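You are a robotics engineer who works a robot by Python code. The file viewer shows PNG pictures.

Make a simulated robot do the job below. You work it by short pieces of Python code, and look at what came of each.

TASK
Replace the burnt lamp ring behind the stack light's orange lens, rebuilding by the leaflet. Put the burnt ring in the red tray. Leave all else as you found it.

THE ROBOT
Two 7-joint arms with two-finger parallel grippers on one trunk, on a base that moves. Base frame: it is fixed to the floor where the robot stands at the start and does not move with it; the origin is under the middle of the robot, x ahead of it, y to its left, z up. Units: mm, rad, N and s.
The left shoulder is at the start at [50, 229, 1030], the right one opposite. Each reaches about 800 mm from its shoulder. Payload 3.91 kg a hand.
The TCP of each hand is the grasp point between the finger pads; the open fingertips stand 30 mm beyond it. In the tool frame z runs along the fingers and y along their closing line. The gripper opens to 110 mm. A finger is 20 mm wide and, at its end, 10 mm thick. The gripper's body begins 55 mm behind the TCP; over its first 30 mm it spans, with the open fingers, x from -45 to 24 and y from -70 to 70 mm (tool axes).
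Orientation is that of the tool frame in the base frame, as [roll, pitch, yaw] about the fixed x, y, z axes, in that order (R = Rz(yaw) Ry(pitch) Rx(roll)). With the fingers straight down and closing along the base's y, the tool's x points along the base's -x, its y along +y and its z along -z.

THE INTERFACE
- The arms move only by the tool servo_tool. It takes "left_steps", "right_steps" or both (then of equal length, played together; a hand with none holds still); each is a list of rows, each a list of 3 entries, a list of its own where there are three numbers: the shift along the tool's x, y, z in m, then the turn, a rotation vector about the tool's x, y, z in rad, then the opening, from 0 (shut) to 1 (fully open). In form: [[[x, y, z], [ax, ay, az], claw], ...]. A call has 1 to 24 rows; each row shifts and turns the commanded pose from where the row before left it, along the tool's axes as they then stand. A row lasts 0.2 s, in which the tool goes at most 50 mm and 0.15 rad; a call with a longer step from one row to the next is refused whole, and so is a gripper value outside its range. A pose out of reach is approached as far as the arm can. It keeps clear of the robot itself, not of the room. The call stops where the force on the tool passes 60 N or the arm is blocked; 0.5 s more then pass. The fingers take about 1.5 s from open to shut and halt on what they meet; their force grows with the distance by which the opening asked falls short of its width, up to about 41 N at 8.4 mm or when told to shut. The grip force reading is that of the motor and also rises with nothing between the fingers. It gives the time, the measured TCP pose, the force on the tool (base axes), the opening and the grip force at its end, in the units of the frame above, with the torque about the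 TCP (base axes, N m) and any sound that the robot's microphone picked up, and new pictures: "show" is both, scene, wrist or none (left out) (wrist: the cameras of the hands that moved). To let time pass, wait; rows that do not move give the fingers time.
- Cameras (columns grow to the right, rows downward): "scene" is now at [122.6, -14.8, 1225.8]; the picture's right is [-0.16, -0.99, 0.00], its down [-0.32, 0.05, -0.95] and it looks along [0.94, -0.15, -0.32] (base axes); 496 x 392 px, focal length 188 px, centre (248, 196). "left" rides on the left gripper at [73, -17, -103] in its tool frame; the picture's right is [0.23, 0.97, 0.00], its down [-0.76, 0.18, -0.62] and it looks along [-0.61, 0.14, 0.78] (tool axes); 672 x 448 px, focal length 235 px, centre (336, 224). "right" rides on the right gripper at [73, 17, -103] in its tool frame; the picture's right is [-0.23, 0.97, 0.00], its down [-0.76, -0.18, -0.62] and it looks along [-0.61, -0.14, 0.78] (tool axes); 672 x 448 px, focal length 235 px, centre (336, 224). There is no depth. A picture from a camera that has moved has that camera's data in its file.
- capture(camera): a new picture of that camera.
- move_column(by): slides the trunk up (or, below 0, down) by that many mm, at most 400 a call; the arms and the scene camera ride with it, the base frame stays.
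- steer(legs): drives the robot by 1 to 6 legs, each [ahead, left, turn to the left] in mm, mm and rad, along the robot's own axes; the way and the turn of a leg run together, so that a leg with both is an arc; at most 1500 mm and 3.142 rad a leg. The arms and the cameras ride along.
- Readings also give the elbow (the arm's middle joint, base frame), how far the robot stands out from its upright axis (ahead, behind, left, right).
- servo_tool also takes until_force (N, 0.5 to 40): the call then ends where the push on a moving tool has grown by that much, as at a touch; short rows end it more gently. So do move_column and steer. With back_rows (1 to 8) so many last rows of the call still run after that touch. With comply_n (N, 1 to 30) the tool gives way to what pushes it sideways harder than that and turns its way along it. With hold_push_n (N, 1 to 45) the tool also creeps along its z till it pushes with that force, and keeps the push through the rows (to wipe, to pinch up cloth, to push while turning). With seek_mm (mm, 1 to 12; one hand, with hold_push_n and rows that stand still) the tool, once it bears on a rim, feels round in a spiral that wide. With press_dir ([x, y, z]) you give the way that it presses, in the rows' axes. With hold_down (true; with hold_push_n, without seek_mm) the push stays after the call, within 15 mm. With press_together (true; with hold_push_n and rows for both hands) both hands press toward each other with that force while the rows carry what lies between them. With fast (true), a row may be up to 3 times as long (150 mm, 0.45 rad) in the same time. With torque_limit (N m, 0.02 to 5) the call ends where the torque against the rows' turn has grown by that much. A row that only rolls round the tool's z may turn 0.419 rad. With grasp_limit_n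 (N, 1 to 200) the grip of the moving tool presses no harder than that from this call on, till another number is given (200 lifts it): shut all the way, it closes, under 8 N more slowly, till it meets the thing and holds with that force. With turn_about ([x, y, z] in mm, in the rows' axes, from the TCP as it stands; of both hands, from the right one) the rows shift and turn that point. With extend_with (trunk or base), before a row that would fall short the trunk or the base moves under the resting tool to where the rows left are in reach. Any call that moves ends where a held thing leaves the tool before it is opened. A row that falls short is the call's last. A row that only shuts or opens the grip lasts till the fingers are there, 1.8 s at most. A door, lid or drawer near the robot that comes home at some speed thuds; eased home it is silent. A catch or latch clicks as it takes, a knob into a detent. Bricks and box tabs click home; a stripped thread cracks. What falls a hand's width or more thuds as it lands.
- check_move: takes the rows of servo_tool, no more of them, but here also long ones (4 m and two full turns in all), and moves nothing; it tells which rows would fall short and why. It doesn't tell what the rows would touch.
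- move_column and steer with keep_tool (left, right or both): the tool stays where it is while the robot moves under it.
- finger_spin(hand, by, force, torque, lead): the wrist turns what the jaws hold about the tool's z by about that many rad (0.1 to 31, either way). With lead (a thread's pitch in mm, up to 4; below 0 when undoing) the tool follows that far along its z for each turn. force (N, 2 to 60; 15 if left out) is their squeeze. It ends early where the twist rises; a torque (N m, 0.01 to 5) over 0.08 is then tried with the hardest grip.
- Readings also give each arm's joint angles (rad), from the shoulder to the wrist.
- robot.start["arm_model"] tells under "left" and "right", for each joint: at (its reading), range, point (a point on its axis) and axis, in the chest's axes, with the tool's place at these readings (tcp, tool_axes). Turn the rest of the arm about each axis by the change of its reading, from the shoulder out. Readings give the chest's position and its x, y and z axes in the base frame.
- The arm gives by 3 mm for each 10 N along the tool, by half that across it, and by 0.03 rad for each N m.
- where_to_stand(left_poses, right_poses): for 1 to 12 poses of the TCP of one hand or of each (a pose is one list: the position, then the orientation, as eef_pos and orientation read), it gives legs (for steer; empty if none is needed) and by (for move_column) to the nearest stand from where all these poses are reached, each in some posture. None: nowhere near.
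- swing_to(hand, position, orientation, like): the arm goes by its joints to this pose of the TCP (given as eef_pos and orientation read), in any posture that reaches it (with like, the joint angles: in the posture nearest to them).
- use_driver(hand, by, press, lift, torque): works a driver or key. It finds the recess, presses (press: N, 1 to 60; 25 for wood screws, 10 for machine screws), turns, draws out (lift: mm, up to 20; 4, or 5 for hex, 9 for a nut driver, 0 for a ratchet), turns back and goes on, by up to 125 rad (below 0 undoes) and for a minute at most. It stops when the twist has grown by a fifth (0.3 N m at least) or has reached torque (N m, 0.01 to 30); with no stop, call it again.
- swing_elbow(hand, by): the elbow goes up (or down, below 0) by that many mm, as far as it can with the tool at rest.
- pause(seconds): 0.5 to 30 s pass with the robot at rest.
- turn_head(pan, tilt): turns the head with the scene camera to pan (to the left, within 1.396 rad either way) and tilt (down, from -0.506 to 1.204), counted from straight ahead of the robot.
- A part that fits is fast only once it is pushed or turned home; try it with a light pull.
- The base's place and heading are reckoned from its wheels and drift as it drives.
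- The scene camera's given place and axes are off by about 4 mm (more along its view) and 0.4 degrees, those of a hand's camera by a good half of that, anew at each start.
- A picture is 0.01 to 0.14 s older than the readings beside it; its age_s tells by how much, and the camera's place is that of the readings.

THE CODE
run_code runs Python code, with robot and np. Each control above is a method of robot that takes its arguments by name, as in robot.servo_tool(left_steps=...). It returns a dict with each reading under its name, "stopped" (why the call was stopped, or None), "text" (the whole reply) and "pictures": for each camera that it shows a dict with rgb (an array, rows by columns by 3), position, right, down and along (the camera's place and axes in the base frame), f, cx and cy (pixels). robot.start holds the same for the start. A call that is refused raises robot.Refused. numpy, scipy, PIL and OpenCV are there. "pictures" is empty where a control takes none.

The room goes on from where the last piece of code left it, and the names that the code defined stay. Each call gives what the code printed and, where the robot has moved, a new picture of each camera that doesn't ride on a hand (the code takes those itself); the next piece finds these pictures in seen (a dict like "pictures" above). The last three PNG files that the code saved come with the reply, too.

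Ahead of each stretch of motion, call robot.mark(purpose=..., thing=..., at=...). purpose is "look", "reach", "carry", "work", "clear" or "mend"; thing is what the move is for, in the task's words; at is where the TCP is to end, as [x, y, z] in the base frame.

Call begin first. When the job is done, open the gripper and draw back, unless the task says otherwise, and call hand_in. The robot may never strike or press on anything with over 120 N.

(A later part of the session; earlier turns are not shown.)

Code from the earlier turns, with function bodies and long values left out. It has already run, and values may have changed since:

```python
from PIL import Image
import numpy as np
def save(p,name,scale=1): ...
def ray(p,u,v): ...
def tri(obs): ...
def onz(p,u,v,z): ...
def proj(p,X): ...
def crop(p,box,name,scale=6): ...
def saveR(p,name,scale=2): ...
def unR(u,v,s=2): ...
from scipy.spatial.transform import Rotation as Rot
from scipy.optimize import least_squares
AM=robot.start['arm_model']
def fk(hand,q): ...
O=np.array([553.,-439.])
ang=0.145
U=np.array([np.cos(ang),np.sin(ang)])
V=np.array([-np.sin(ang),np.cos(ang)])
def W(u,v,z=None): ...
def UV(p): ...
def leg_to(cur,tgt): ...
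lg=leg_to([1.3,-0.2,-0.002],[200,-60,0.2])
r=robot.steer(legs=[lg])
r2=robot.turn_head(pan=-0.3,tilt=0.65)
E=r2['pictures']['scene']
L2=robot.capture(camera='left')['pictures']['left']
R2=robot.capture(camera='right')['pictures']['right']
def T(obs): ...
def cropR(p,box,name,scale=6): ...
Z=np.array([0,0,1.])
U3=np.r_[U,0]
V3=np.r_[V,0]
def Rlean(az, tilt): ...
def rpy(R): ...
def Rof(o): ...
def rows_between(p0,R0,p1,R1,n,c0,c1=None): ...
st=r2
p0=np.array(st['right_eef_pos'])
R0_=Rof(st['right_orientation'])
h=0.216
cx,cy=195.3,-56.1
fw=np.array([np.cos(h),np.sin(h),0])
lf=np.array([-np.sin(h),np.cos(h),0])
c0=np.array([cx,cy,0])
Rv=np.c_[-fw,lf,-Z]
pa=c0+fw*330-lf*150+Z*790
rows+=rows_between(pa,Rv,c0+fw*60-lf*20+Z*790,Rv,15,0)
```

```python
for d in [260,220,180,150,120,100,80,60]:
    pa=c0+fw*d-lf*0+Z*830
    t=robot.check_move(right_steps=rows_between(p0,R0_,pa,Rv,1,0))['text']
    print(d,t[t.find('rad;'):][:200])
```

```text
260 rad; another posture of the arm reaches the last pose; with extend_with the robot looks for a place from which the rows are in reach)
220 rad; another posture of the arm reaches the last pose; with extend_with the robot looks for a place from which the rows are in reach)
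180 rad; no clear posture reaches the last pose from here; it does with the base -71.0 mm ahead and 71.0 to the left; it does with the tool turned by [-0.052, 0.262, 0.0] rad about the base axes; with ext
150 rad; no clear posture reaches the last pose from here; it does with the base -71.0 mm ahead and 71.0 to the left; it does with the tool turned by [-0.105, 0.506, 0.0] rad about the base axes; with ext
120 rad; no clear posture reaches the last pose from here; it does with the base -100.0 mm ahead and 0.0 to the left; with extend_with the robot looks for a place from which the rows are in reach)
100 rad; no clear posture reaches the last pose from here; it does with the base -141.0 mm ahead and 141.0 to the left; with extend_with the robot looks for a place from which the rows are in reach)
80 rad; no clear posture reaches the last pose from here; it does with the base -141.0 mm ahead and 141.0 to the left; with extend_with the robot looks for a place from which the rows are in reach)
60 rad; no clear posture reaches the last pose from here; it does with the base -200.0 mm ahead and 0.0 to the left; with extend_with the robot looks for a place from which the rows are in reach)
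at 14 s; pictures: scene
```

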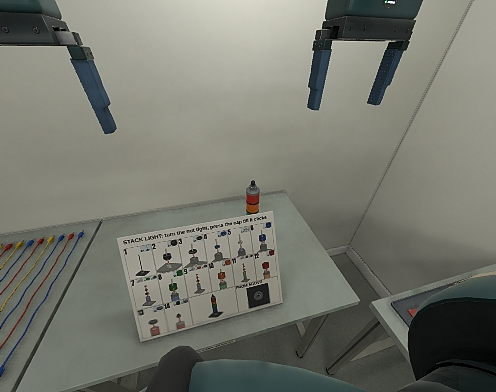

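```python
RNG=np.array(AM['right']['range'])
def chestT(u,v,psi,zc):
    h=ang+np.radians(psi);return W(u,v,zc),Rot.from_euler('z',h).as_matrix()
def swivel(pts):
    s,e,w=pts[1],pts[3],pts[5];n=(w-s)/np.linalg.norm(w-s)
    up=Z-n*(Z@n);up/=np.linalg.norm(up);out=np.cross(n,up)
    d=e-s
    return np.degrees(np.arctan2(d@out,d@up))
def ik(pw,Rw,ch,q0,sw=None):
    c,Rc=ch;p=Rc.T@(np.array(pw)-c);R=Rc.T@Rw
    def f(q):
        t,Rt,pts=fk('right',q)
        e=np.r_[t-p,200*Rot.from_matrix(R.T@Rt).as_rotvec(),0.3*(q-q0)]
        if sw is not None: e=np.r_[e,0.5*(swivel(pts)-sw)]
        return e
    s=least_squares(f,np.clip(q0,RNG[:,0]+1e-3,RNG[:,1]-1e-3),bounds=(RNG[:,0],RNG[:,1]))
    t,Rt,pts=fk('right',s.x)
    return s.x,np.linalg.norm(s.fun[:6]),(Rc@pts.T).T+c,swivel(pts)
print('now swivel',swivel(fk('right',st['right_joint angles'])[2]))
keys={'cap':(W(349,266,1105),Rlean(80,0)),'top':(W(349,266,1125),Rlean(80,30)),'deep':(W(349,266,980),Rlean(80,30)),
 'lay1':(W(120,140,835),Rlean(80,30)),'lay2':(W(400,120,835),Rlean(80,30)),'spare':(W(539,192,835),Rlean(35,30)),'tray':(W(352,530,850),Rlean(90,30))}
ch=chestT(-200,400,28,1275)
for q0 in ([1.6,0.7,-1.4,1.4,0,1.2,0],[0.2,2.0,0.5,1.5,-0.7,1.6,-1]):
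  for sw in (20,50,80):
    print('sw',sw)
    q=np.array(q0,float)
    for k,(p,R) in keys.items():
        q,e,pts,s=ik(p,R,ch,q,sw)
        print(' ',k,q.round(2),round(e,1),round(s),'el',UV(pts[3]),'wr',UV(pts[5]))
```

```text
now swivel 60.971477119021905
sw 20
  cap [ 2.4   1.09 -2.57  1.83 -1.28  1.29 -0.39] 3.4 67 el [ 180.1   36.6 1375.9] wr [ 351.6  269.8 1294.5]
  top [ 2.56  1.48 -2.57  1.89 -1.2   1.12 -0.62] 7.0 86 el [ 126.9  -34.2 1297.4] wr [ 339.7  178.1 1289.5]
  deep [ 2.06  1.38 -2.57  1.81 -1.16  0.64 -0.82] 3.4 66 el [ 154.3  -13.5 1292.5] wr [ 335.7  173.7 1142.5]
  lay1 [ 1.05  1.7  -2.36  2.01  0.48  0.07 -3.  ] 0.4 24 el [  69.7  -66.  1276.4] wr [103.8  46.  999.5]
  lay2 [ 1.41  1.15 -2.57  1.04  0.06  0.71 -2.08] 0.8 29 el [ 199.8   38.5 1236.1] wr [384.1  25.8 998.8]
  spare [ 1.33  0.79 -2.57  0.71  0.14  0.4  -1.18] 0.4 26 el [ 241.5  134.8 1204.2] wr [461.6 137.2 999.3]
  tray [ 1.54  0.35 -2.57  1.21 -0.17  0.27 -1.31] 0.3 38 el [ 256.8  273.7 1249.4] wr [ 352.5  435.1 1014.4]
sw 50
  cap [ 2.41  1.11 -2.57  1.84 -1.29  1.29 -0.39] 1.3 67 el [ 178.4   33.6 1374.1] wr [ 350.   267.4 1294.8]
  top [ 2.57  1.5  -2.57  1.9  -1.22  1.13 -0.62] 4.1 88 el [ 123.9  -36.7 1292.3] wr [ 336.7  175.8 1289.5]
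  deep [ 2.07  1.39 -2.57  1.82 -1.18  0.64 -0.81] 1.3 67 el [ 151.8  -15.7 1291.3] wr [ 333.7  172.9 1143.8]
  lay1 [ 1.32  1.77 -2.57  2.02 -0.88  0.09 -1.69] 3.3 30 el [  47.5  -74.2 1271.4] wr [ 106.    47.3 1002.6]
  lay2 [ 1.01  1.26 -1.86  1.05 -0.48  0.74 -1.8 ] 0.0 50 el [ 169.2    9.4 1209.7] wr [383.6  26.4 999.5]
  spare [ 1.17  0.89 -2.05  0.72 -0.58  0.43 -0.81] 0.0 50 el [ 226.3  107.5 1184.9] wr [461.2 137.4 999.5]
  tray [ 1.46  0.44 -2.36  1.22 -0.7   0.32 -0.93] 0.0 50 el [ 257.9  247.5 1230. ] wr [ 352.1  435.  1014.5]
sw 80
  cap [ 2.1   1.23 -2.15  1.84 -1.43  1.46 -0.35] 0.0 80 el [ 181.3   18.2 1325.4] wr [ 349.  266. 1295.]
  top [ 2.59  1.53 -2.57  1.91 -1.24  1.14 -0.61] 1.0 89 el [ 120.6  -39.1 1286.7] wr [ 333.6  173.2 1289.5]
  deep [ 0.83  1.46 -1.19  1.82 -1.38  0.81 -0.73] 0.0 80 el [ 133.3  -29.  1245.5] wr [ 332.6  172.4 1144.5]
  lay1 [ 1.25  1.74 -2.54  2.02 -2.86 -0.04  0.31] 4.7 26 el [  58.2  -70.5 1271.8] wr [100.3  49.5 999.3]
  lay2 [ 1.33  1.12 -2.57  0.99 -2.86 -0.75  0.88] 18.9 24 el [ 200.5   42.3 1224.9] wr [377.5  14.8 983.4]
  spare [ 1.33  0.81 -2.57  0.75 -2.86 -0.37  1.82] 8.8 26 el [ 240.   128.8 1205.9] wr [454.  132.7 994.6]
  tray [ 1.52  0.39 -2.57  1.26 -2.86 -0.2   1.36] 19.4 38 el [ 258.   262.7 1244.1] wr [ 343.6  419.8 1002.4]
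sw 20
  cap [-0.51  2.57 -0.05  1.84 -0.67  0.81 -0.76] 0.2 27 el [ 159.3  139.6 1491.1] wr [ 349.1  265.7 1294.9]
  top [-0.37  2.56 -0.38  1.91  0.3   0.62 -1.76] 0.0 20 el [ 131.2  116.2 1505.7] wr [ 332.6  172.4 1289.5]
  deep [-0.82  2.37 -0.2   1.82  0.54  0.38 -2.15] 0.0 20 el [ 207.7  109.5 1410.8] wr [ 332.6  172.4 1144.5]
  lay1 [ 1.04  1.7  -2.36  2.01  0.48  0.07 -3.  ] 0.4 24 el [  69.8  -66.  1276.5] wr [103.9  46.  999.5]
  lay2 [ 1.41  1.15 -2.57  1.04  0.06  0.71 -2.08] 0.8 29 el [ 199.8   38.5 1236.1] wr [384.1  25.8 998.8]
  spare [ 1.33  0.79 -2.57  0.71  0.14  0.4  -1.18] 0.4 26 el [ 241.5  134.8 1204.2] wr [461.6 137.2 999.3]
  tray [ 1.54  0.35 -2.57  1.21 -0.17  0.27 -1.31] 0.3 38 el [ 256.8  273.7 1249.4] wr [ 352.5  435.1 1014.4]
sw 50
  cap [-0.55  2.25  0.23  1.84 -1.07  1.06 -0.49] 0.0 50 el [ 170.3   67.8 1433.6] wr [ 349.  266. 1295.]
  top [-0.2   2.15 -0.19  1.91 -0.57  0.69 -1.05] 0.0 50 el [ 121.    16.  1435.2] wr [ 332.6  172.4 1289.5]
  deep [-0.79  1.97  0.11  1.82 -0.79  0.44 -1.06] 0.0 50 el [ 173.7   16.2 1346.5] wr [ 332.6  172.4 1144.5]
  lay1 [ 1.19  1.72 -2.48  2.02 -2.86 -0.05  0.32] 2.1 26 el [  62.2  -69.  1273.7] wr [102.1  47.8 999.4]
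  lay2 [ 1.32  1.12 -2.57  0.97 -2.86 -0.76  0.89] 18.6 24 el [ 201.6   44.2 1223.2] wr [379.8  13.9 982.9]
  spare [ 1.32  0.8  -2.57  0.73 -2.86 -0.39  1.83] 8.3 25 el [ 240.  131. 1203.] wr [456.1 132.  993.9]
  tray [ 1.52  0.39 -2.57  1.25 -2.86 -0.2   1.36] 19.4 38 el [ 257.9  262.9 1243.6] wr [ 344.3  419.8 1002. ]
sw 80
  cap [-1.04  1.91  0.99  1.84 -1.43  1.46 -0.35] 0.0 80 el [ 181.3   18.3 1325.5] wr [ 349.  266. 1295.]
  top [-0.13  1.73  0.06  1.91 -1.12  1.02 -0.67] 0.0 80 el [ 118.6  -36.1 1323.8] wr [ 332.6  172.4 1289.5]
  deep [ 0.8   1.46 -1.16  1.82 -1.38  0.81 -0.73] 0.0 80 el [ 133.   -29.1 1244.6] wr [ 332.5  172.4 1144.5]
  lay1 [ 1.25  1.74 -2.54  2.02 -2.86 -0.04  0.31] 4.7 26 el [  58.2  -70.5 1271.8] wr [100.3  49.5 999.3]
  lay2 [ 1.33  1.12 -2.57  0.99 -2.86 -0.75  0.88] 18.9 24 el [ 200.5   42.3 1224.9] wr [377.5  14.8 983.4]
  spare [ 1.33  0.81 -2.57  0.75 -2.86 -0.37  1.82] 8.8 26 el [ 240.   128.8 1205.9] wr [454.  132.7 994.6]
  tray [ 1.52  0.39 -2.57  1.26 -2.86 -0.2   1.36] 19.4 38 el [ 258.   262.7 1244.1] wr [ 343.6  419.8 1002.4]
at 14 s; pictures: none, as the robot has not moved
```

```python
# obstacle points of the leaflet (face and the space behind it down to its foot)
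lp=[]
for v in np.linspace(241,656,29):
    for s in np.linspace(0,1,21): lp.append(W(58+s*151,v,808+s*261))
    for s in np.linspace(0,1,14): lp.append(W(209+s*37,v,1069-s*259))
lp=np.array(lp)
def segd(Pts,a,b):
    t=np.clip((Pts-a)@(b-a)/((b-a)@(b-a)),0,1);return np.linalg.norm(Pts-a-np.outer(t,b-a),axis=1).min()
def boxd(Pts,p,R,lo,hi):
    q=(Pts-p)@R;return np.linalg.norm(np.maximum(np.maximum(np.array(lo)-q,q-np.array(hi)),0),axis=1).min()
def clear(Pts,pts,p,R):
    return min(segd(Pts,pts[1],pts[3])-60,segd(Pts,pts[3],pts[5])-50,segd(Pts,pts[5],p-R[:,2]*110)-48,
               boxd(Pts,p,R,[-48,-72,-115],[30,72,-55]),boxd(Pts,p,R,[50,-15,-140],[105,45,-85]))
stp=np.array([W(349,266,z) for z in np.linspace(810,1085,20)])
def evalstand(u,v,psi,zc,keys,sws=(35,50,65,80,95),verbose=True):
    ch=chestT(u,v,psi,zc);out=[]
    for k,(p,R) in keys.items():
        best=None
        for sw in sws:
            q,e,pts,s=ik(p,R,ch,np.array([1.4,0.8,-1.8,1.4,-0.9,0.8,-0.8]),sw)
            if e>1.5: continue
            m=min(np.minimum(q-RNG[:,0],RNG[:,1]-q).min(),abs(q[5]),1.57-q[1]+0.1,q[3]-0.3)
            cl=clear(lp,pts,p,R)
            if k in('spare','tray','lay2'): cl=min(cl,clear(stp,pts,p,R)-25)
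            sc=min(m,cl/100)
            if best is None or sc>best[0]: best=(sc,k,q.round(2),round(s),round(m,2),round(cl))
        out.append(best if best else (-1,k))
    return out
keys={'cap':(W(349,266,1105),Rlean(75,0)),'top':(W(349,266,1125),Rlean(75,30)),'deep':(W(349,266,980),Rlean(75,30)),
 'lay1':(W(200,140,835),Rlean(75,30)),'lay2':(W(400,120,835),Rlean(75,30)),'spare':(W(539,192,835),Rlean(35,30)),'tray':(W(352,530,850),Rlean(90,30))}
import time
for stand in [(-190,400,5,1275),(-190,400,15,1200),(-190,330,15,1200),(-190,330,25,1200),(-190,330,25,1275),(-190,280,30,1230)]:
    print(stand)
    for b in evalstand(*stand,keys): print('   ',b[1:])
```

```text
(-190, 400, 5, 1275)
    ('cap', array([ 1.75,  0.61, -1.78,  1.48, -1.41,  1.48, -0.38]), 80, np.float64(0.52), 108)
    ('top', array([ 1.51,  0.89, -1.44,  1.64, -1.36,  1.19, -0.51]), 95, np.float64(0.78), 98)
    ('deep', array([ 1.44,  0.84, -1.79,  1.55, -1.33,  0.8 , -0.66]), 80, np.float64(0.77), 49)
    ('lay1', array([ 0.1 ,  1.07, -0.64,  1.74, -1.73,  0.86, -0.99]), 95, np.float64(0.6), 56)
    ('lay2', array([ 0.93,  0.66, -1.24,  0.71, -1.26,  1.02, -1.48]), 95, np.float64(0.41), 82)
    ('spare',)
    ('tray', array([ 1.3 , -0.19, -2.4 ,  0.55, -0.39,  0.67, -1.25]), 50, np.float64(0.17), 1)
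(-190, 400, 15, 1200)
    ('cap', array([ 2.  ,  0.87, -1.87,  1.63, -1.3 ,  1.59, -0.32]), 80, np.float64(0.42), 108)
    ('top', array([ 1.76,  1.16, -1.52,  1.77, -1.24,  1.29, -0.43]), 95, np.float64(0.51), 98)
    ('deep', array([ 1.69,  1.17, -1.9 ,  1.8 , -1.31,  0.88, -0.54]), 80, np.float64(0.5), 49)
    ('lay1', array([ 1.84,  1.63, -2.56,  2.03, -1.45,  0.53, -0.9 ]), 65, np.float64(0.01), 56)
    ('lay2', array([ 0.7 ,  1.08, -0.91,  1.2 , -1.36,  1.07, -1.21]), 95, np.float64(0.59), 82)
    ('spare', array([ 1.1 ,  0.7 , -1.3 ,  0.75, -1.57,  0.79, -0.43]), 95, np.float64(0.45), 74)
    ('tray', array([ 1.6 ,  0.18, -2.35,  1.17, -0.64,  0.48, -0.9 ]), 50, np.float64(0.22), 17)
(-190, 330, 15, 1200)
    ('cap', array([ 2.13,  0.62, -2.1 ,  1.55, -1.11,  1.42, -0.28]), 65, np.float64(0.47), 108)
    ('top', array([ 1.71,  0.99, -1.46,  1.76, -1.32,  1.27, -0.27]), 95, np.float64(0.68), 98)
    ('deep', array([ 1.65,  0.99, -1.86,  1.78, -1.4 ,  0.85, -0.34]), 80, np.float64(0.68), 49)
    ('lay1', array([-0.33,  1.17, -0.19,  2.11, -1.89,  0.89, -0.59]), 95, np.float64(0.4), 56)
    ('lay2', array([ 0.8 ,  1.02, -1.06,  1.31, -1.44,  0.98, -1.01]), 95, np.float64(0.65), 82)
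    ('spare', array([ 1.13,  0.59, -1.37,  0.78, -1.67,  0.77, -0.24]), 95, np.float64(0.48), 74)
    ('tray', array([ 1.53, -0.03, -2.33,  0.9 , -0.58,  0.57, -0.89]), 50, np.float64(0.23), 18)
(-190, 330, 25, 1200)
    ('cap', array([ 2.06,  0.95, -1.93,  1.73, -1.29,  1.58, -0.15]), 80, np.float64(0.43), 108)
    ('top', array([ 1.82,  1.28, -1.57,  1.91, -1.3 ,  1.26, -0.23]), 95, np.float64(0.39), 98)
    ('deep', array([ 1.02,  1.27, -1.11,  1.94, -1.6 ,  1.06, -0.28]), 95, np.float64(0.4), 49)
    ('lay1', array([ 0.1 ,  1.7 , -1.04,  2.19, -1.93,  0.25, -0.26]), 50, np.float64(-0.03), 56)
    ('lay2', array([ 0.23,  1.19, -0.48,  1.45, -1.48,  0.98, -1.  ]), 95, np.float64(0.48), 82)
    ('spare', array([ 0.95,  0.91, -1.18,  1.06, -1.8 ,  0.77, -0.09]), 95, np.float64(0.76), 74)
    ('tray', array([ 1.61,  0.24, -2.35,  1.18, -0.75,  0.43, -0.69]), 50, np.float64(0.22), 2)
(-190, 330, 25, 1275)
    ('cap', array([ 1.87,  0.98, -1.9 ,  1.78, -1.42,  1.46, -0.11]), 80, np.float64(0.54), 108)
    ('top', array([ 2.14,  1.26, -2.19,  1.96, -1.3 ,  0.94, -0.29]), 80, np.float64(0.38), 98)
    ('deep', array([ 0.75,  1.2 , -1.  ,  1.86, -1.73,  0.94, -0.33]), 95, np.float64(0.47), 49)
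    ('lay1', array([-0.7 ,  0.91,  0.09,  1.98, -1.97,  0.81, -0.8 ]), 95, np.float64(0.45), 56)
    ('lay2', array([ 0.28,  1.05, -0.6 ,  1.25, -1.47,  0.89, -1.15]), 95, np.float64(0.62), 82)
    ('spare', array([ 0.87,  0.75, -1.17,  0.79, -1.7 ,  0.64, -0.28]), 95, np.float64(0.49), 74)
    ('tray', array([ 1.41,  0.17, -2.36,  0.96, -0.61,  0.4 , -0.91]), 50, np.float64(0.21), 17)
(-190, 280, 30, 1230)
    ('cap', array([ 1.99,  0.97, -1.91,  1.77, -1.34,  1.53, -0.03]), 80, np.float64(0.47), 108)
    ('top', array([ 1.65,  1.3 , -1.46,  1.98, -1.43,  1.21, -0.1 ]), 95, np.float64(0.37), 98)
    ('deep', array([ 0.88,  1.25, -1.05,  1.96, -1.74,  1.  , -0.15]), 95, np.float64(0.42), 49)
    ('lay1', array([-0.87,  1.62, -0.15,  2.19, -2.61,  0.27,  0.44]), 50, np.float64(0.05), 56)
    ('lay2', array([ 0.08,  1.14, -0.39,  1.49, -1.57,  0.9 , -0.9 ]), 95, np.float64(0.53), 82)
    ('spare', array([ 0.85,  0.91, -1.13,  1.07, -1.9 ,  0.72,  0.04]), 95, np.float64(0.72), 74)
    ('tray', array([ 1.52,  0.2 , -2.35,  1.04, -0.73,  0.42, -0.69]), 50, np.float64(0.22), 2)
at 14 s; pictures: none, as the robot has not moved
```

```python
keys2={}
for az,t in [(90,30),(110,30),(130,30),(90,15),(120,15),(90,0)]:
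    keys2[f'tray{az}_{t}']=(W(360,510,845),Rlean(az,t))
for zc in (1275,1220):
  ch=chestT(-185,380,15,zc)
  for k,(p,R) in keys2.items():
    for sw in (35,50):
        q,e,pts,s=ik(p,R,ch,np.array([1.4,0.3,-2.2,1.0,-0.6,0.8,-0.8]),sw)
        print(zc,k,q.round(2),round(e,1),round(s),'leaf',round(clear(lp,pts,p,R)),'rod',round(clear(stp,pts,p,R)-4))
keys['spare']=(W(539,192,835),Rlean(45,30))
for b in evalstand(-185,380,15,1220,keys): print('   ',b[1:])
```

```text
1275 tray90_30 [ 1.45  0.02 -2.57  0.9  -0.12  0.45 -1.33] 0.0 38 leaf 41 rod 42
1275 tray90_30 [ 1.39  0.09 -2.37  0.9  -0.5   0.47 -1.12] 0.0 50 leaf 37 rod 33
1275 tray110_30 [ 1.35 -0.04 -2.57  0.6  -0.07  0.8  -1.68] 0.0 37 leaf 35 rod 42
1275 tray110_30 [ 1.31  0.01 -2.35  0.6  -0.35  0.81 -1.58] 0.0 50 leaf 30 rod 36
1275 tray130_30 [ 1.18 -0.17 -2.57  0.15 -0.13  1.18 -1.96] 9.5 39 leaf -1 rod 63
1275 tray130_30 [ 1.17 -0.17 -2.45  0.13 -0.26  1.19 -1.95] 9.5 50 leaf -3 rod 64
1275 tray90_15 [ 1.44 -0.09 -2.57  0.78 -0.57  0.65 -0.86] 0.0 37 leaf 42 rod 79
1275 tray90_15 [ 1.39 -0.03 -2.36  0.78 -0.85  0.7  -0.76] 0.0 50 leaf 39 rod 69
1275 tray120_15 [ 1.34 -0.15 -2.57  0.49 -0.43  0.92 -1.53] 0.1 38 leaf 31 rod 82
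1275 tray120_15 [ 1.31 -0.11 -2.36  0.49 -0.67  0.95 -1.47] 0.0 50 leaf 28 rod 76
1275 tray90_0 [ 1.34 -0.24 -2.57  0.47 -0.77  0.98 -0.73] 0.2 39 leaf 22 rod 118
1275 tray90_0 [ 1.31 -0.21 -2.38  0.46 -0.97  1.02 -0.7 ] 0.0 50 leaf 19 rod 113
1220 tray90_30 [ 1.61  0.06 -2.57  1.09 -0.16  0.43 -1.23] 0.0 36 leaf 44 rod 35
1220 tray90_30 [ 1.54  0.15 -2.35  1.09 -0.6   0.47 -0.97] 0.0 50 leaf 39 rod 23
1220 tray110_30 [ 1.54  0.01 -2.57  0.85 -0.08  0.75 -1.61] 0.0 36 leaf 43 rod 32
1220 tray110_30 [ 1.48  0.09 -2.34  0.85 -0.41  0.77 -1.47] 0.0 50 leaf 37 rod 21
1220 tray130_30 [ 1.4  -0.09 -2.57  0.47 -0.11  1.13 -1.9 ] 0.0 36 leaf 16 rod 46
1220 tray130_30 [ 1.37 -0.05 -2.33  0.47 -0.38  1.14 -1.84] 0.0 50 leaf 11 rod 41
1220 tray90_15 [ 1.62 -0.05 -2.57  0.97 -0.56  0.64 -0.8 ] 0.0 35 leaf 45 rod 72
1220 tray90_15 [ 1.54  0.04 -2.34  0.97 -0.9   0.72 -0.65] 0.0 50 leaf 41 rod 56
1220 tray120_15 [ 1.55 -0.09 -2.57  0.76 -0.42  0.87 -1.45] 0.0 35 leaf 42 rod 71
1220 tray120_15 [ 1.49 -0.02 -2.33  0.76 -0.72  0.93 -1.35] 0.0 50 leaf 36 rod 59
1220 tray90_0 [ 1.55 -0.19 -2.57  0.74 -0.74  0.95 -0.65] 0.0 35 leaf 32 rod 107
1220 tray90_0 [ 1.49 -0.12 -2.33  0.74 -1.02  1.02 -0.58] 0.0 50 leaf 28 rod 94
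    ('cap', array([ 1.94,  0.83, -1.84,  1.65, -1.33,  1.56, -0.27]), 80, np.float64(0.45), 108)
    ('top', array([ 1.67,  1.14, -1.47,  1.81, -1.3 ,  1.25, -0.38]), 95, np.float64(0.53), 98)
    ('deep', array([ 1.61,  1.12, -1.86,  1.81, -1.38,  0.84, -0.47]), 80, np.float64(0.55), 49)
    ('lay1', array([-0.57,  1.08,  0.08,  2.02, -1.8 ,  0.93, -0.85]), 95, np.float64(0.49), 56)
    ('lay2', array([ 0.67,  1.04, -0.93,  1.21, -1.39,  1.01, -1.18]), 95, np.float64(0.63), 82)
    ('spare', array([ 1.09,  0.61, -1.31,  0.61, -1.41,  0.81, -0.74]), 95, np.float64(0.31), 86)
    ('tray', array([ 1.55,  0.11, -2.35,  1.08, -0.62,  0.47, -0.91]), 50, np.float64(0.22), 18)
at 14 s; pictures: none, as the robot has not moved
```

```python
tg=W(-185,380);hd=ang+np.radians(15)
robot.mark(purpose='reach',thing='stack light (drive to the bench)',at=[float(a) for a in W(264,210,1346)])
lg=leg_to([195.3,-56.1,0.216],[tg[0],tg[1],hd]);print(lg,tg,hd)
r=robot.steer(legs=[lg]);print(r['stopped'],r['time'],r['robot x, y, heading'])
r=robot.move_column(by=-50)
r=robot.turn_head(pan=-0.5,tilt=0.7);print(r['text']);st=r
F=r['pictures']['scene'];save(F,'a.png',3)
L3=robot.capture(camera='left')['pictures']['left'];R3=robot.capture(camera='right')['pictures']['right']
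saveR(L3,'left.png');saveR(R3,'right.png')
```

```text
[103.83264309068745, -68.79182212516403, 0.19079938779914937] [315.03428412 -89.71885526] 0.40679938779914937
stopped in leg 1: the robot was blocked (the scanner: something stands in the base's way); the commanded pose is now the measured one 19.1 [296.7, -83.8, 0.37]
time: 21.5
left_eef_pos: [621.0, 176.8, 1338.9]
left_orientation: [3.141, 0.001, -2.769]
left_ft_force: [-0.4, -0.2, -0.5]
left_ft_torque: [-0.02, 0.01, 0.0]
left_width: 109.9
left_finger_force: 0.1
left_joint angles: [2.194, 0.517, -1.433, 1.511, -1.009, 2.011, -1.977]
left_elbow: [422.3, 355.9, 1394.5]
right_eef_pos: [762.6, -207.5, 1345.9]
right_orientation: [-3.141, 0.001, -2.77]
right_ft_force: [0.2, 0.0, 0.7]
right_ft_torque: [-0.02, -0.02, -0.01]
right_width: 110.0
right_finger_force: 0.1
right_joint angles: [-0.286, 2.442, 0.733, 1.552, -0.726, 1.791, -2.602]
right_elbow: [574.7, -425.4, 1455.1]
trunk travel left (down, up): [-445.0, 58.0]
robot x, y, heading: [296.7, -83.8, 0.37]
stands out: [442.0, 295.0, 431.0, 493.0]
chest position: [297.6, -86.7, 1225.8]
chest axes: [[0.9316, 0.3635, 0.0], [-0.3635, 0.9316, 0.0], [0.0, 0.0, 1.0]]
head pan, tilt: [-0.497, 0.702]
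stops so far: 1
at 22 s; pictures: scene, a.png, left.png, right.png
```

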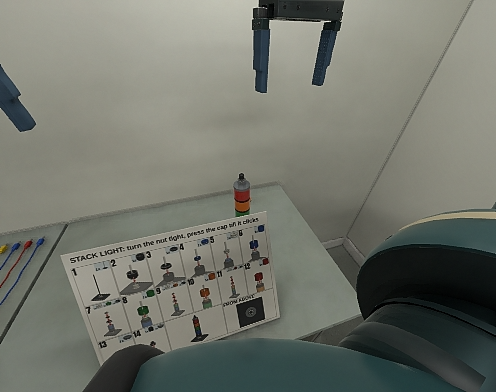

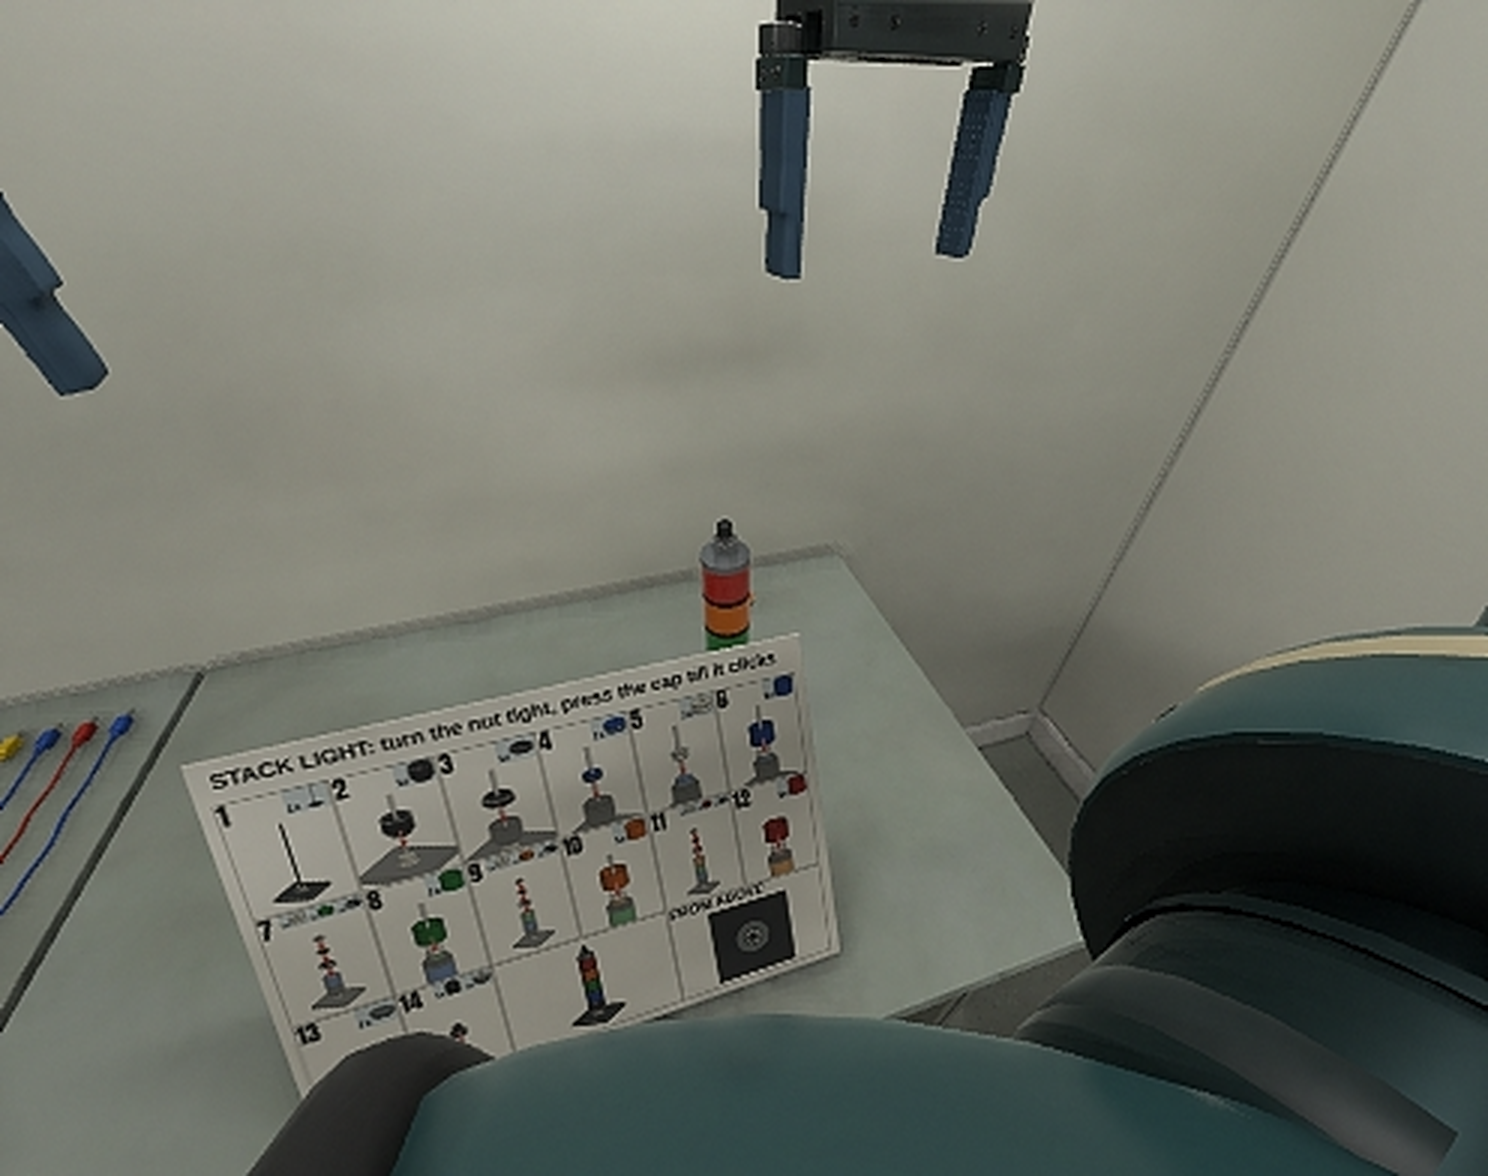

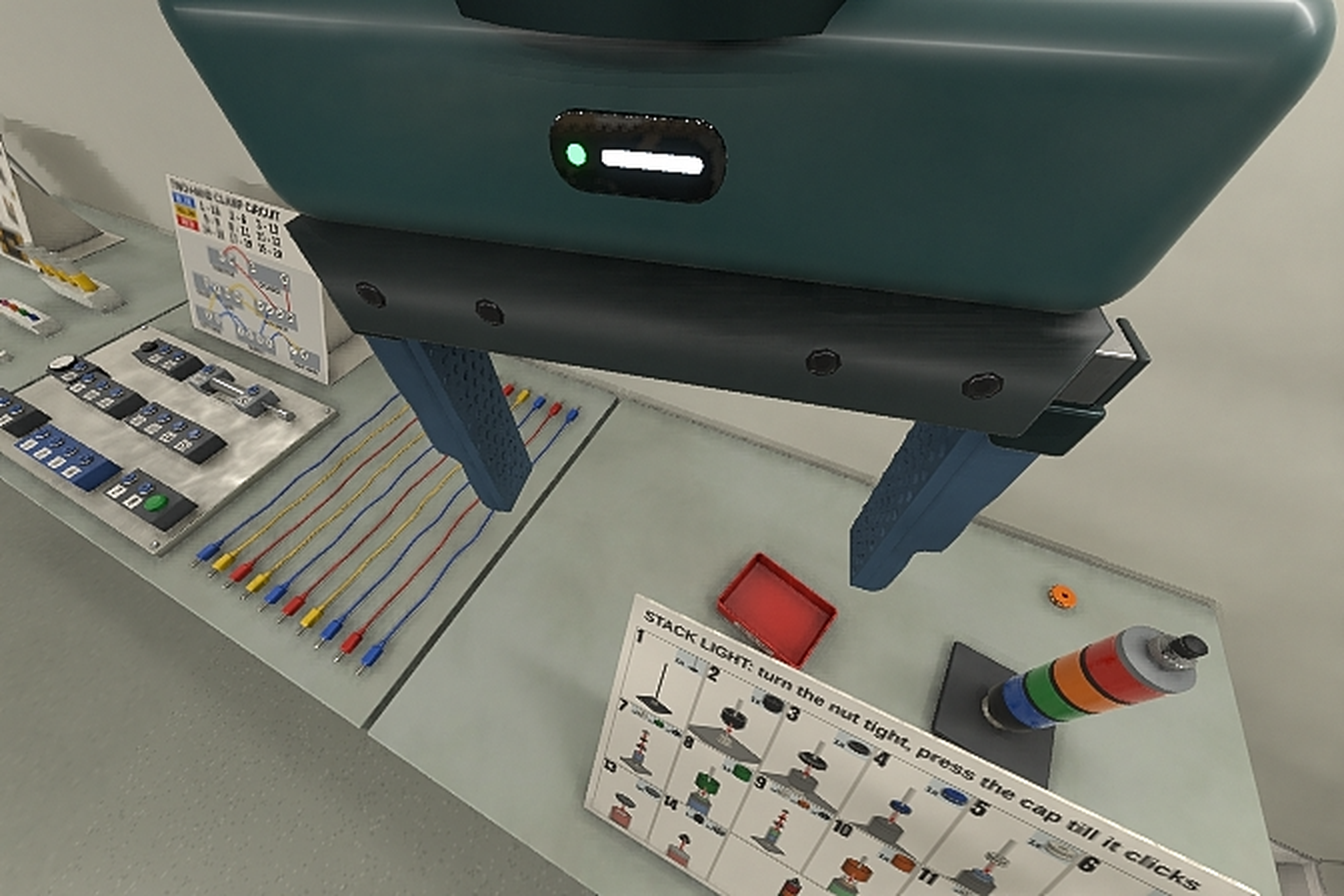

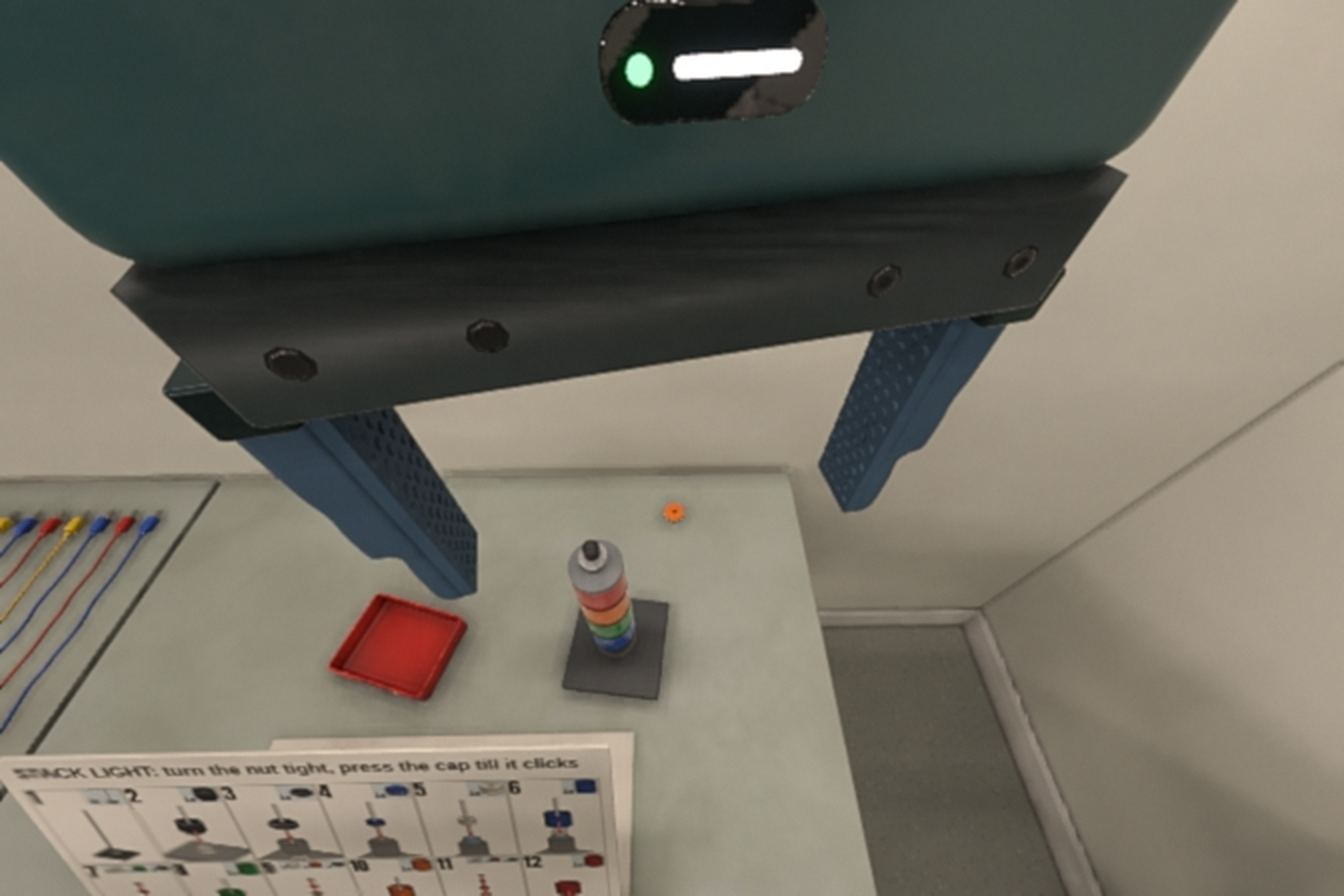

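```python
print('top',T([(F,725/3,524/3),(L3,*unR(1195,646)),(R3,*unR(590,547))]))
print('spare',T([(L3,*unR(1063,595)),(R3,*unR(674,511))]))
for a,b in [((760,552),(381,594)),((837,610),(467,619)),((717,606),(330,668))]: print('tray',T([(L3,*unR(*a)),(R3,*unR(*b))]))
print('tray4',UV(onz(R3,*unR(423,700),835)))
print('plate',T([(L3,*unR(933,730)),(R3,*unR(563,686))]))
for a in [(669,603),(657,696)]: print('plate',UV(onz(R3,*unR(*a),820)))
print('TL',T([(F,181/3,766/3),(L3,*unR(636,594))]))
print('TR',T([(F,799/3,632/3),(R3,*unR(608,745))]))
print('foot',UV(onz(R3,*unR(633,732),812)))
print('backcorner',T([(L3,*unR(1216,606)),(R3,*unR(787,473))]))
print('edge',UV(onz(R3,*unR(875,890),810)))
cropR(L3,(480,295,615,375),'c2.png',10)
cropR(R3,(270,240,350,355),'c3.png',10)
print(UV(np.array(st['chest position'])))
```

```text
top (array([ 858.4, -123.5, 1085.7]), array([ 347.8,  268.1, 1085.7]), array([2. , 3.5, 2.3]))
spare (array([1062.1, -167.6,  816.4]), array([543. , 195. , 816.4]), array([3.6, 3.6]))
tray (array([869.2, 198.8, 841.7]), array([405. , 585.4, 841.7]), array([0.4, 0.4]))
tray (array([858.3,  78.6, 829.2]), array([376.9, 468.1, 829.2]), array([0.4, 0.4]))
tray (array([772.7, 209.7, 842.8]), array([311.1, 610.1, 842.8]), array([2.5, 2.5]))
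tray4 [280.3 491.6 835. ]
plate (array([798.8, -66.4, 814.9]), array([297.1, 333.2, 814.9]), array([2., 2.]))
plate [400.5 203.2 820. ]
plate [286.7 217.5 820. ]
TL (array([ 657.4,  241.4, 1070.2]), array([ 201.6,  658.2, 1070.2]), array([4.3, 4.3]))
TR (array([ 723.7, -169. , 1070.3]), array([ 207.9,  242.5, 1070.3]), array([1.3, 1.3]))
foot [250.2 245.1 812. ]
backcorner (array([1165.3, -343.1,  811.1]), array([619.7,   6.4, 811.1]), array([2.9, 2.9]))
edge [114.   -2.6 810. ]
[-201.8  385.5 1225.8]
at 22 s; pictures: c2.png, c3.png
```

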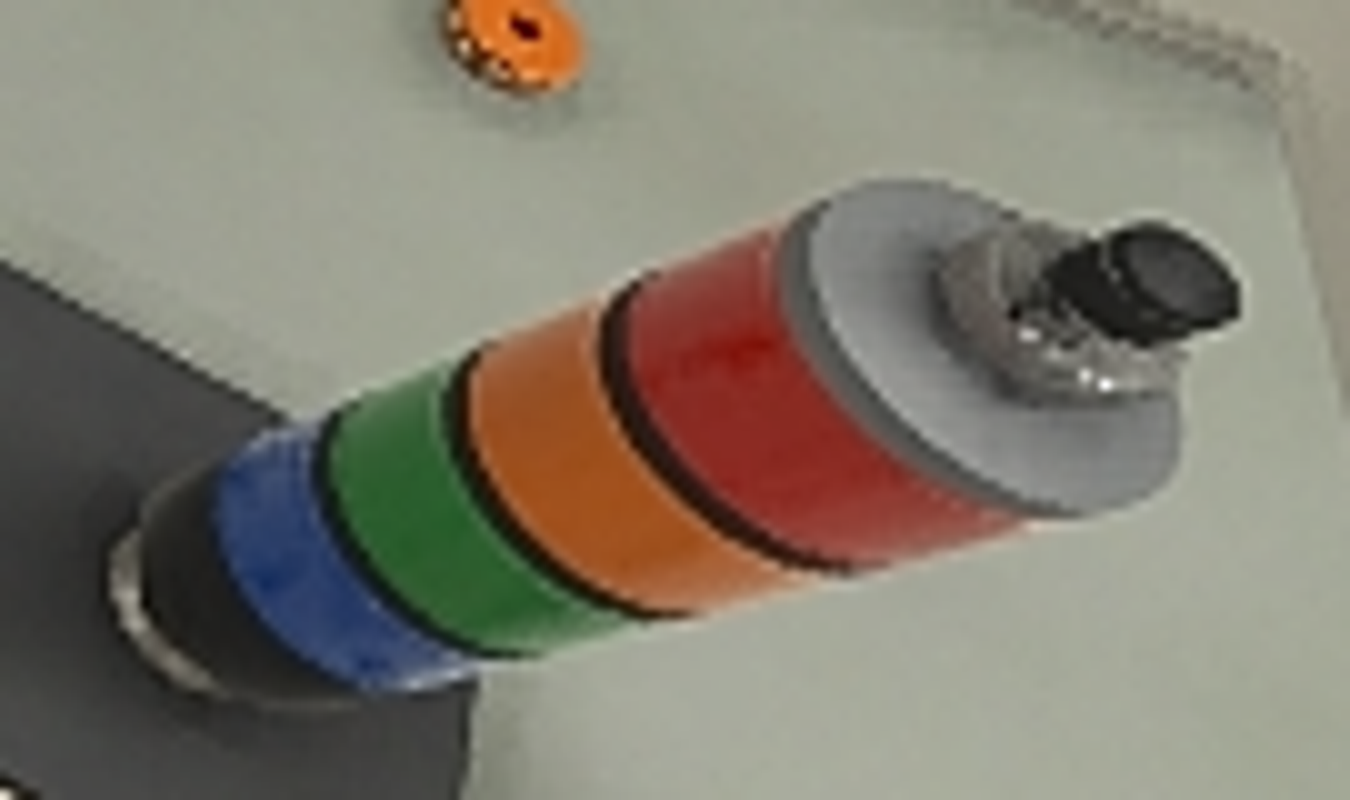

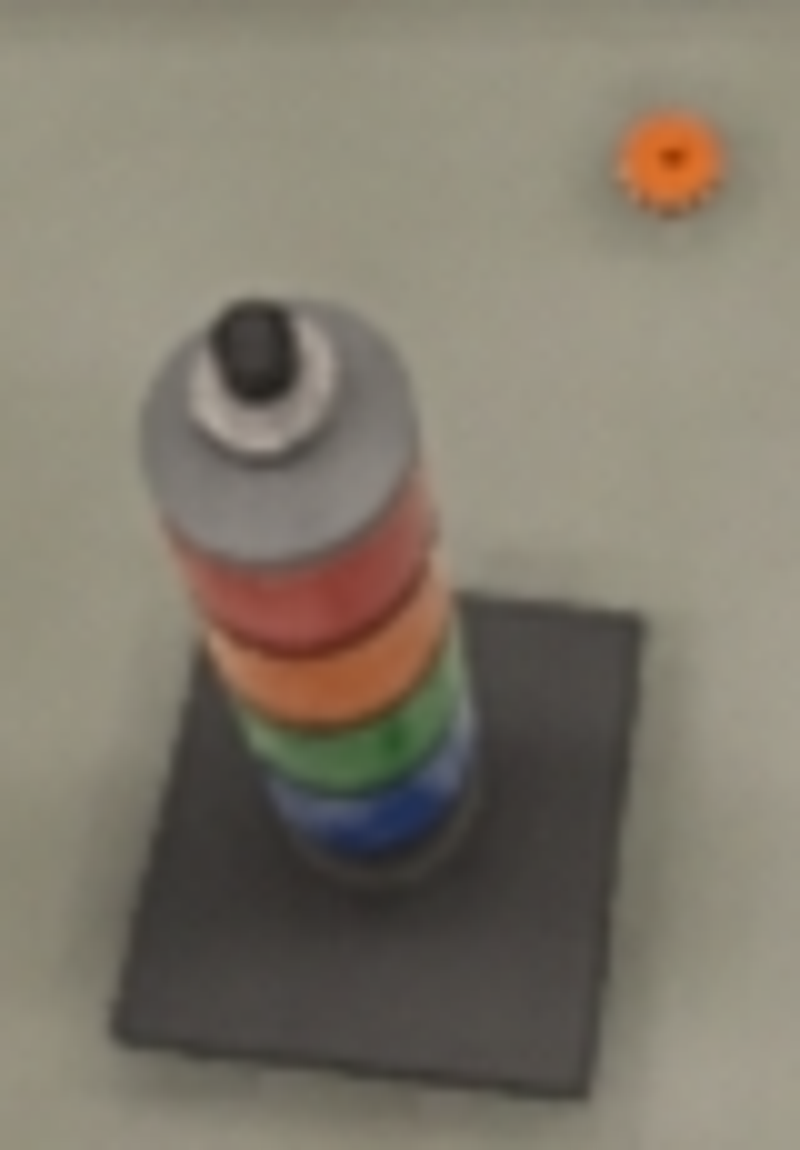

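```python
import cv2
def overlay(p,circs,box,name,scale=8,rot=True,pts=()):
    im=np.asarray(p['rgb']).astype('uint8');H,Wd=im.shape[:2]
    if rot: im=im[::-1,::-1]
    im=np.array(Image.fromarray(np.ascontiguousarray(im)).crop(box).resize(((box[2]-box[0])*scale,(box[3]-box[1])*scale),Image.BICUBIC))
    def m(X):
        a=proj(p,X)
        if rot:a=np.array([Wd,H])-a
        return (a-np.array(box[:2]))*scale
    for c in circs:
        cen,rad=c[0],c[1];col=c[2] if len(c)>2 else (0,255,255)
        for t in np.linspace(0,2*np.pi,48,endpoint=False):
            a=m(np.array(cen)+rad*np.array([np.cos(t),np.sin(t),0]));cv2.circle(im,(int(round(a[0])),int(round(a[1]))),1,col,-1)
    for X in pts:
        a=m(X);cv2.drawMarker(im,(int(round(a[0])),int(round(a[1]))),(255,0,255),cv2.MARKER_CROSS,12,1)
    Image.fromarray(im).save(name)
def fitcirc(obs,x0,fix=None):
    # obs: list of (picture, [(u,v)...]) in raw pixel coords; horizontal circle x,y,z,r
    fix=fix or {}
    free=[i for i in range(4) if i not in fix]
    def full(x):
        y=np.array(x0,float)
        for i,a in fix.items():y[i]=a
        y[free]=x;return y
    def f(x):
        y=full(x);e=[]
        for p,uv in obs:
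            for u,v in uv:
                o,d=ray(p,u,v);q=o+d*(y[2]-o[2])/d[2];e.append(np.hypot(*(q[:2]-y[:2]))-y[3])
        return e
    s=least_squares(f,np.array(x0,float)[free]);return full(s.x).round(2),round(float(np.sqrt(np.mean(s.fun**2))),2)
def cR(box,scale,pts): return [(672-(box[0]+a/scale),448-(box[1]+b/scale)) for a,b in pts]
bL=(480,295,615,375);bR=(270,240,350,355)
lidL=cR(bL,10,[(808,235),(830,200),(900,180),(960,190),(1180,420),(1165,480),(1090,515),(1000,490),(920,430),(850,345),(815,280)])
lidR=cR(bR,10,[(142,430),(165,510),(260,567),(350,540),(410,470),(415,410),(380,330),(320,300),(170,360)])
print(fitcirc([(L3,lidL)],[858,-123,1050,25],{0:858.4,1:-123.5}),fitcirc([(R3,lidR)],[858,-123,1050,25],{0:858.4,1:-123.5}),fitcirc([(L3,lidL),(R3,lidR)],[858,-123,1050,25]))
S=np.array([858.4,-123.5])
c,_=fitcirc([(L3,lidL)],[858,-123,1050,25],{2:1052});print(c)
for nm,pp in {'lidbot':[(778,260),(800,340),(870,435),(960,500)],'redbot':[(628,330),(650,410),(720,500),(800,550)],'discbot':[(600,340),(625,425),(700,520),(790,565)],
  'orbot':[(468,400),(490,475),(560,560),(640,605)],'disc2bot':[(443,405),(465,490),(540,570),(620,612)],'grbot':[(330,450),(350,530),(420,610),(490,650)]}.items():
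    print(nm,fitcirc([(L3,cR(bL,10,pp))],[858,-123,1000,25],{0:c[0],1:c[1],3:c[3]}))
print('captop',fitcirc([(L3,cR(bL,10,[(1115,245),(1150,222),(1200,240),(1240,290),(1220,322),(1170,315),(1130,285)]))],[858,-123,1085,7],{0:c[0],1:c[1]}))
print('nuttop',fitcirc([(R3,cR(bR,10,[(190,385),(215,435),(265,452),(320,420),(337,370),(315,322)]))],[858,-123,1065,13],{2:1066}))
```

```text
(array([ 858.4 , -123.5 , 1049.18,   24.43]), 0.96) (array([ 858.4 , -123.5 , 1054.19,   25.18]), 0.71) (array([ 858.78, -123.72, 1049.92,   24.98]), 1.33)
[ 855.57 -122.34 1052.     24.29]
lidbot (array([ 855.57, -122.34, 1001.92,   24.29]), 6.26)
redbot (array([ 855.57, -122.34, 1009.11,   24.29]), 0.27)
discbot (array([ 855.57, -122.34, 1002.04,   24.29]), 0.45)
orbot (array([ 855.57, -122.34,  966.14,   24.29]), 0.11)
disc2bot (array([ 855.57, -122.34,  958.9 ,   24.29]), 0.51)
grbot (array([ 855.57, -122.34,  922.44,   24.29]), 0.28)
captop (array([ 855.57, -122.34, 1085.16,    7.6 ]), 0.47)
nuttop (array([ 862.08, -121.79, 1066.  ,   13.23]), 0.36)
at 22 s; pictures: none, as the robot has not moved
```

```python
from scipy.spatial.transform import Slerp
class G: pass
g=G();g.log=[]
def chest(st): 
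    return np.array(st['chest position']),np.array(st['chest axes']).T
def meas(st=None):
    st=st or g.st
    return np.array(st['right_eef_pos'],float),Rof(st['right_orientation'])
def rep(r,tag=''):
    g.st=r;p,R=meas(r)
    print(tag,'t',r['time'],'stop',r['stopped'],'| p',p,'err',(p-g.p).round(1),'rot',(Rot.from_matrix(R@g.R.T).as_rotvec()*1000).round(0),'w',r['right_width'],'gf',r['right_finger_force'],
      'F',r['right_ft_force'],'T',r['right_ft_torque'],'\n     q',r['right_joint angles'],'el',UV(np.array(r['right_elbow'])),'zc',r['chest position'][2])
    std=('time','left_','right_eef','right_orient','right_ft_force:','right_ft_torque','right_width','right_finger','right_joint','right_elbow','trunk','robot x','stands','chest','head')
    for l in r['text'].split('\n'):
        if not l.startswith(std): print('     >',l)
def poses_to_rows(poses):
    rows=[];p,R=g.p,g.R
    for (p1,R1,c) in poses:
        rows.append([[float(a) for a in R.T@(np.array(p1)-p)/1000],[float(a) for a in Rot.from_matrix(R.T@R1).as_rotvec()],float(np.clip(c/110,0,1))])
        p,R=np.array(p1,float),R1
    return rows
def plan(wps,blend=25,vmax=45,acc=16,wmax=0.13):
    # wps: list of (p,R,opening mm[,local max step]); gives row poses along a corner-rounded path with eased speed
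    P_=[g.p]+[np.array(w[0],float) for w in wps];Rs=[g.R]+[w[1] for w in wps];cs=[g.c]+[w[2] for w in wps]
    vm=[w[3] if len(w)>3 else vmax for w in wps]
    L=[max(np.linalg.norm(P_[i+1]-P_[i]),Rot.from_matrix(Rs[i].T@Rs[i+1]).magnitude()*vmax/wmax,1e-3) for i in range(len(wps))]
    s=np.r_[0,np.cumsum(L)];P_=np.array(P_)
    bl=blend if np.ndim(blend) else [blend]*(len(wps)-1)
    def lin(t): return np.array([np.interp(t,s,P_[:,k]) for k in range(3)])
    def pos(t):
        for i in range(1,len(s)-1):
            b=min(bl[i-1],L[i-1]/2,L[i]/2)
            if b>0 and abs(t-s[i])<b:
                a=(t-s[i]+b)/(2*b);return (1-a)**2*lin(s[i]-b)+2*a*(1-a)*P_[i]+a*a*lin(s[i]+b)
        return lin(t)
    sl=Slerp(s,Rot.from_matrix(np.array(Rs)))
    ss=np.linspace(0,s[-1],max(50,int(s[-1]*2)));ds=ss[1]-ss[0]
    v=np.array([vm[min(np.searchsorted(s,t,side='right')-1,len(vm)-1)] for t in ss],float);v[0]=min(v[0],3);v[-1]=min(v[-1],3)
    for i in range(1,len(v)): v[i]=min(v[i],np.sqrt(v[i-1]**2+2*acc*ds))
    for i in range(len(v)-2,-1,-1): v[i]=min(v[i],np.sqrt(v[i+1]**2+2*acc*ds))
    tt=np.r_[0,np.cumsum(2*ds/(v[1:]+v[:-1]))];n=max(1,int(np.ceil(tt[-1])))
    ts=np.interp(np.linspace(0,tt[-1],n+1)[1:],tt,ss)
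    return [(pos(t),sl(min(t,s[-1])).as_matrix(),float(np.interp(t,s,cs))) for t in ts]
def run(poses,tag='',**kw):
    for i in range(0,len(poses),24):
        part=poses[i:i+24]
        r=robot.servo_tool(right_steps=poses_to_rows(part),**kw)
        g.p,g.R,g.c=np.array(part[-1][0],float),part[-1][1],part[-1][2]
        rep(r,tag)
        if r['stopped']:
            g.p,g.R=meas(r);break
    return r
def go(wps,tag='',blend=25,vmax=45,acc=16,**kw):
    return run(plan(wps,blend,vmax,acc),tag,**kw)
def cap_(c='right'): return robot.capture(camera=c)['pictures'][c]
Rv=Rlean(75,0);Rt=Rlean(75,30)
S=np.array([858.3,-123.3])
def at(z,xy=None):
    xy=S if xy is None else xy
    return np.array([xy[0],xy[1],z],float)
q,e,pts,s=ik(at(1200),Rv,chest(st),np.array([1.9,0.8,-1.8,1.6,-1.3,1.5,-0.3]),75);print(q.round(2),e,s,UV(pts[3]))
robot.mark(purpose='reach',thing='cap',at=[858.3,-123.3,1102.0])
r=robot.swing_to(hand='right',position=[float(a) for a in at(1200)],orientation=rpy(Rv),like=[float(a) for a in q])
g.p,g.R,g.c=at(1200),Rv,110;rep(r,'swing')
R4=cap_()
if not r['stopped']:
    go([(at(1135),Rv,45)],'down')
    R5=cap_();saveR(R5,'right.png');L5=cap_('left');cropR(L5,(470,200,672,400),'left.png',6)
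```

```text
[ 2.14  0.69 -1.92  1.43 -1.15  1.66 -0.4 ] 0.00023291027544906218 75.00251691447176 [ 149.8   44.6 1354.9]
swing t 26.6 stop None | p [ 857.8 -124.1 1199.7] err [-0.5 -0.8 -0.3] rot [ 0.  3. -1.] w 110.0 gf 0.0 F [-0.6, -1.0, -0.4] T [-0.01, 0.04, 0.02] 
     q [2.117, 0.695, -1.888, 1.426, -1.168, 1.679, -0.394] el [ 152.    44.4 1348.3] zc 1225.4
     > stops so far: 1
down t 27.9 stop None | p [ 857.8 -122.2 1134.5] err [-0.5  1.1 -0.5] rot [ 0.  2. -1.] w 45.6 gf 0.1 F [-0.3, 0.1, -0.9] T [-0.03, 0.04, 0.02] 
     q [2.014, 0.737, -1.916, 1.524, -1.246, 1.552, -0.354] el [ 157.2   35.2 1324.3] zc 1225.3
     > right joints allow a turn about the tool's z of: [3.491, -2.618]
     > stops so far: 1
at 28 s; pictures: scene, right.png, left.png
```

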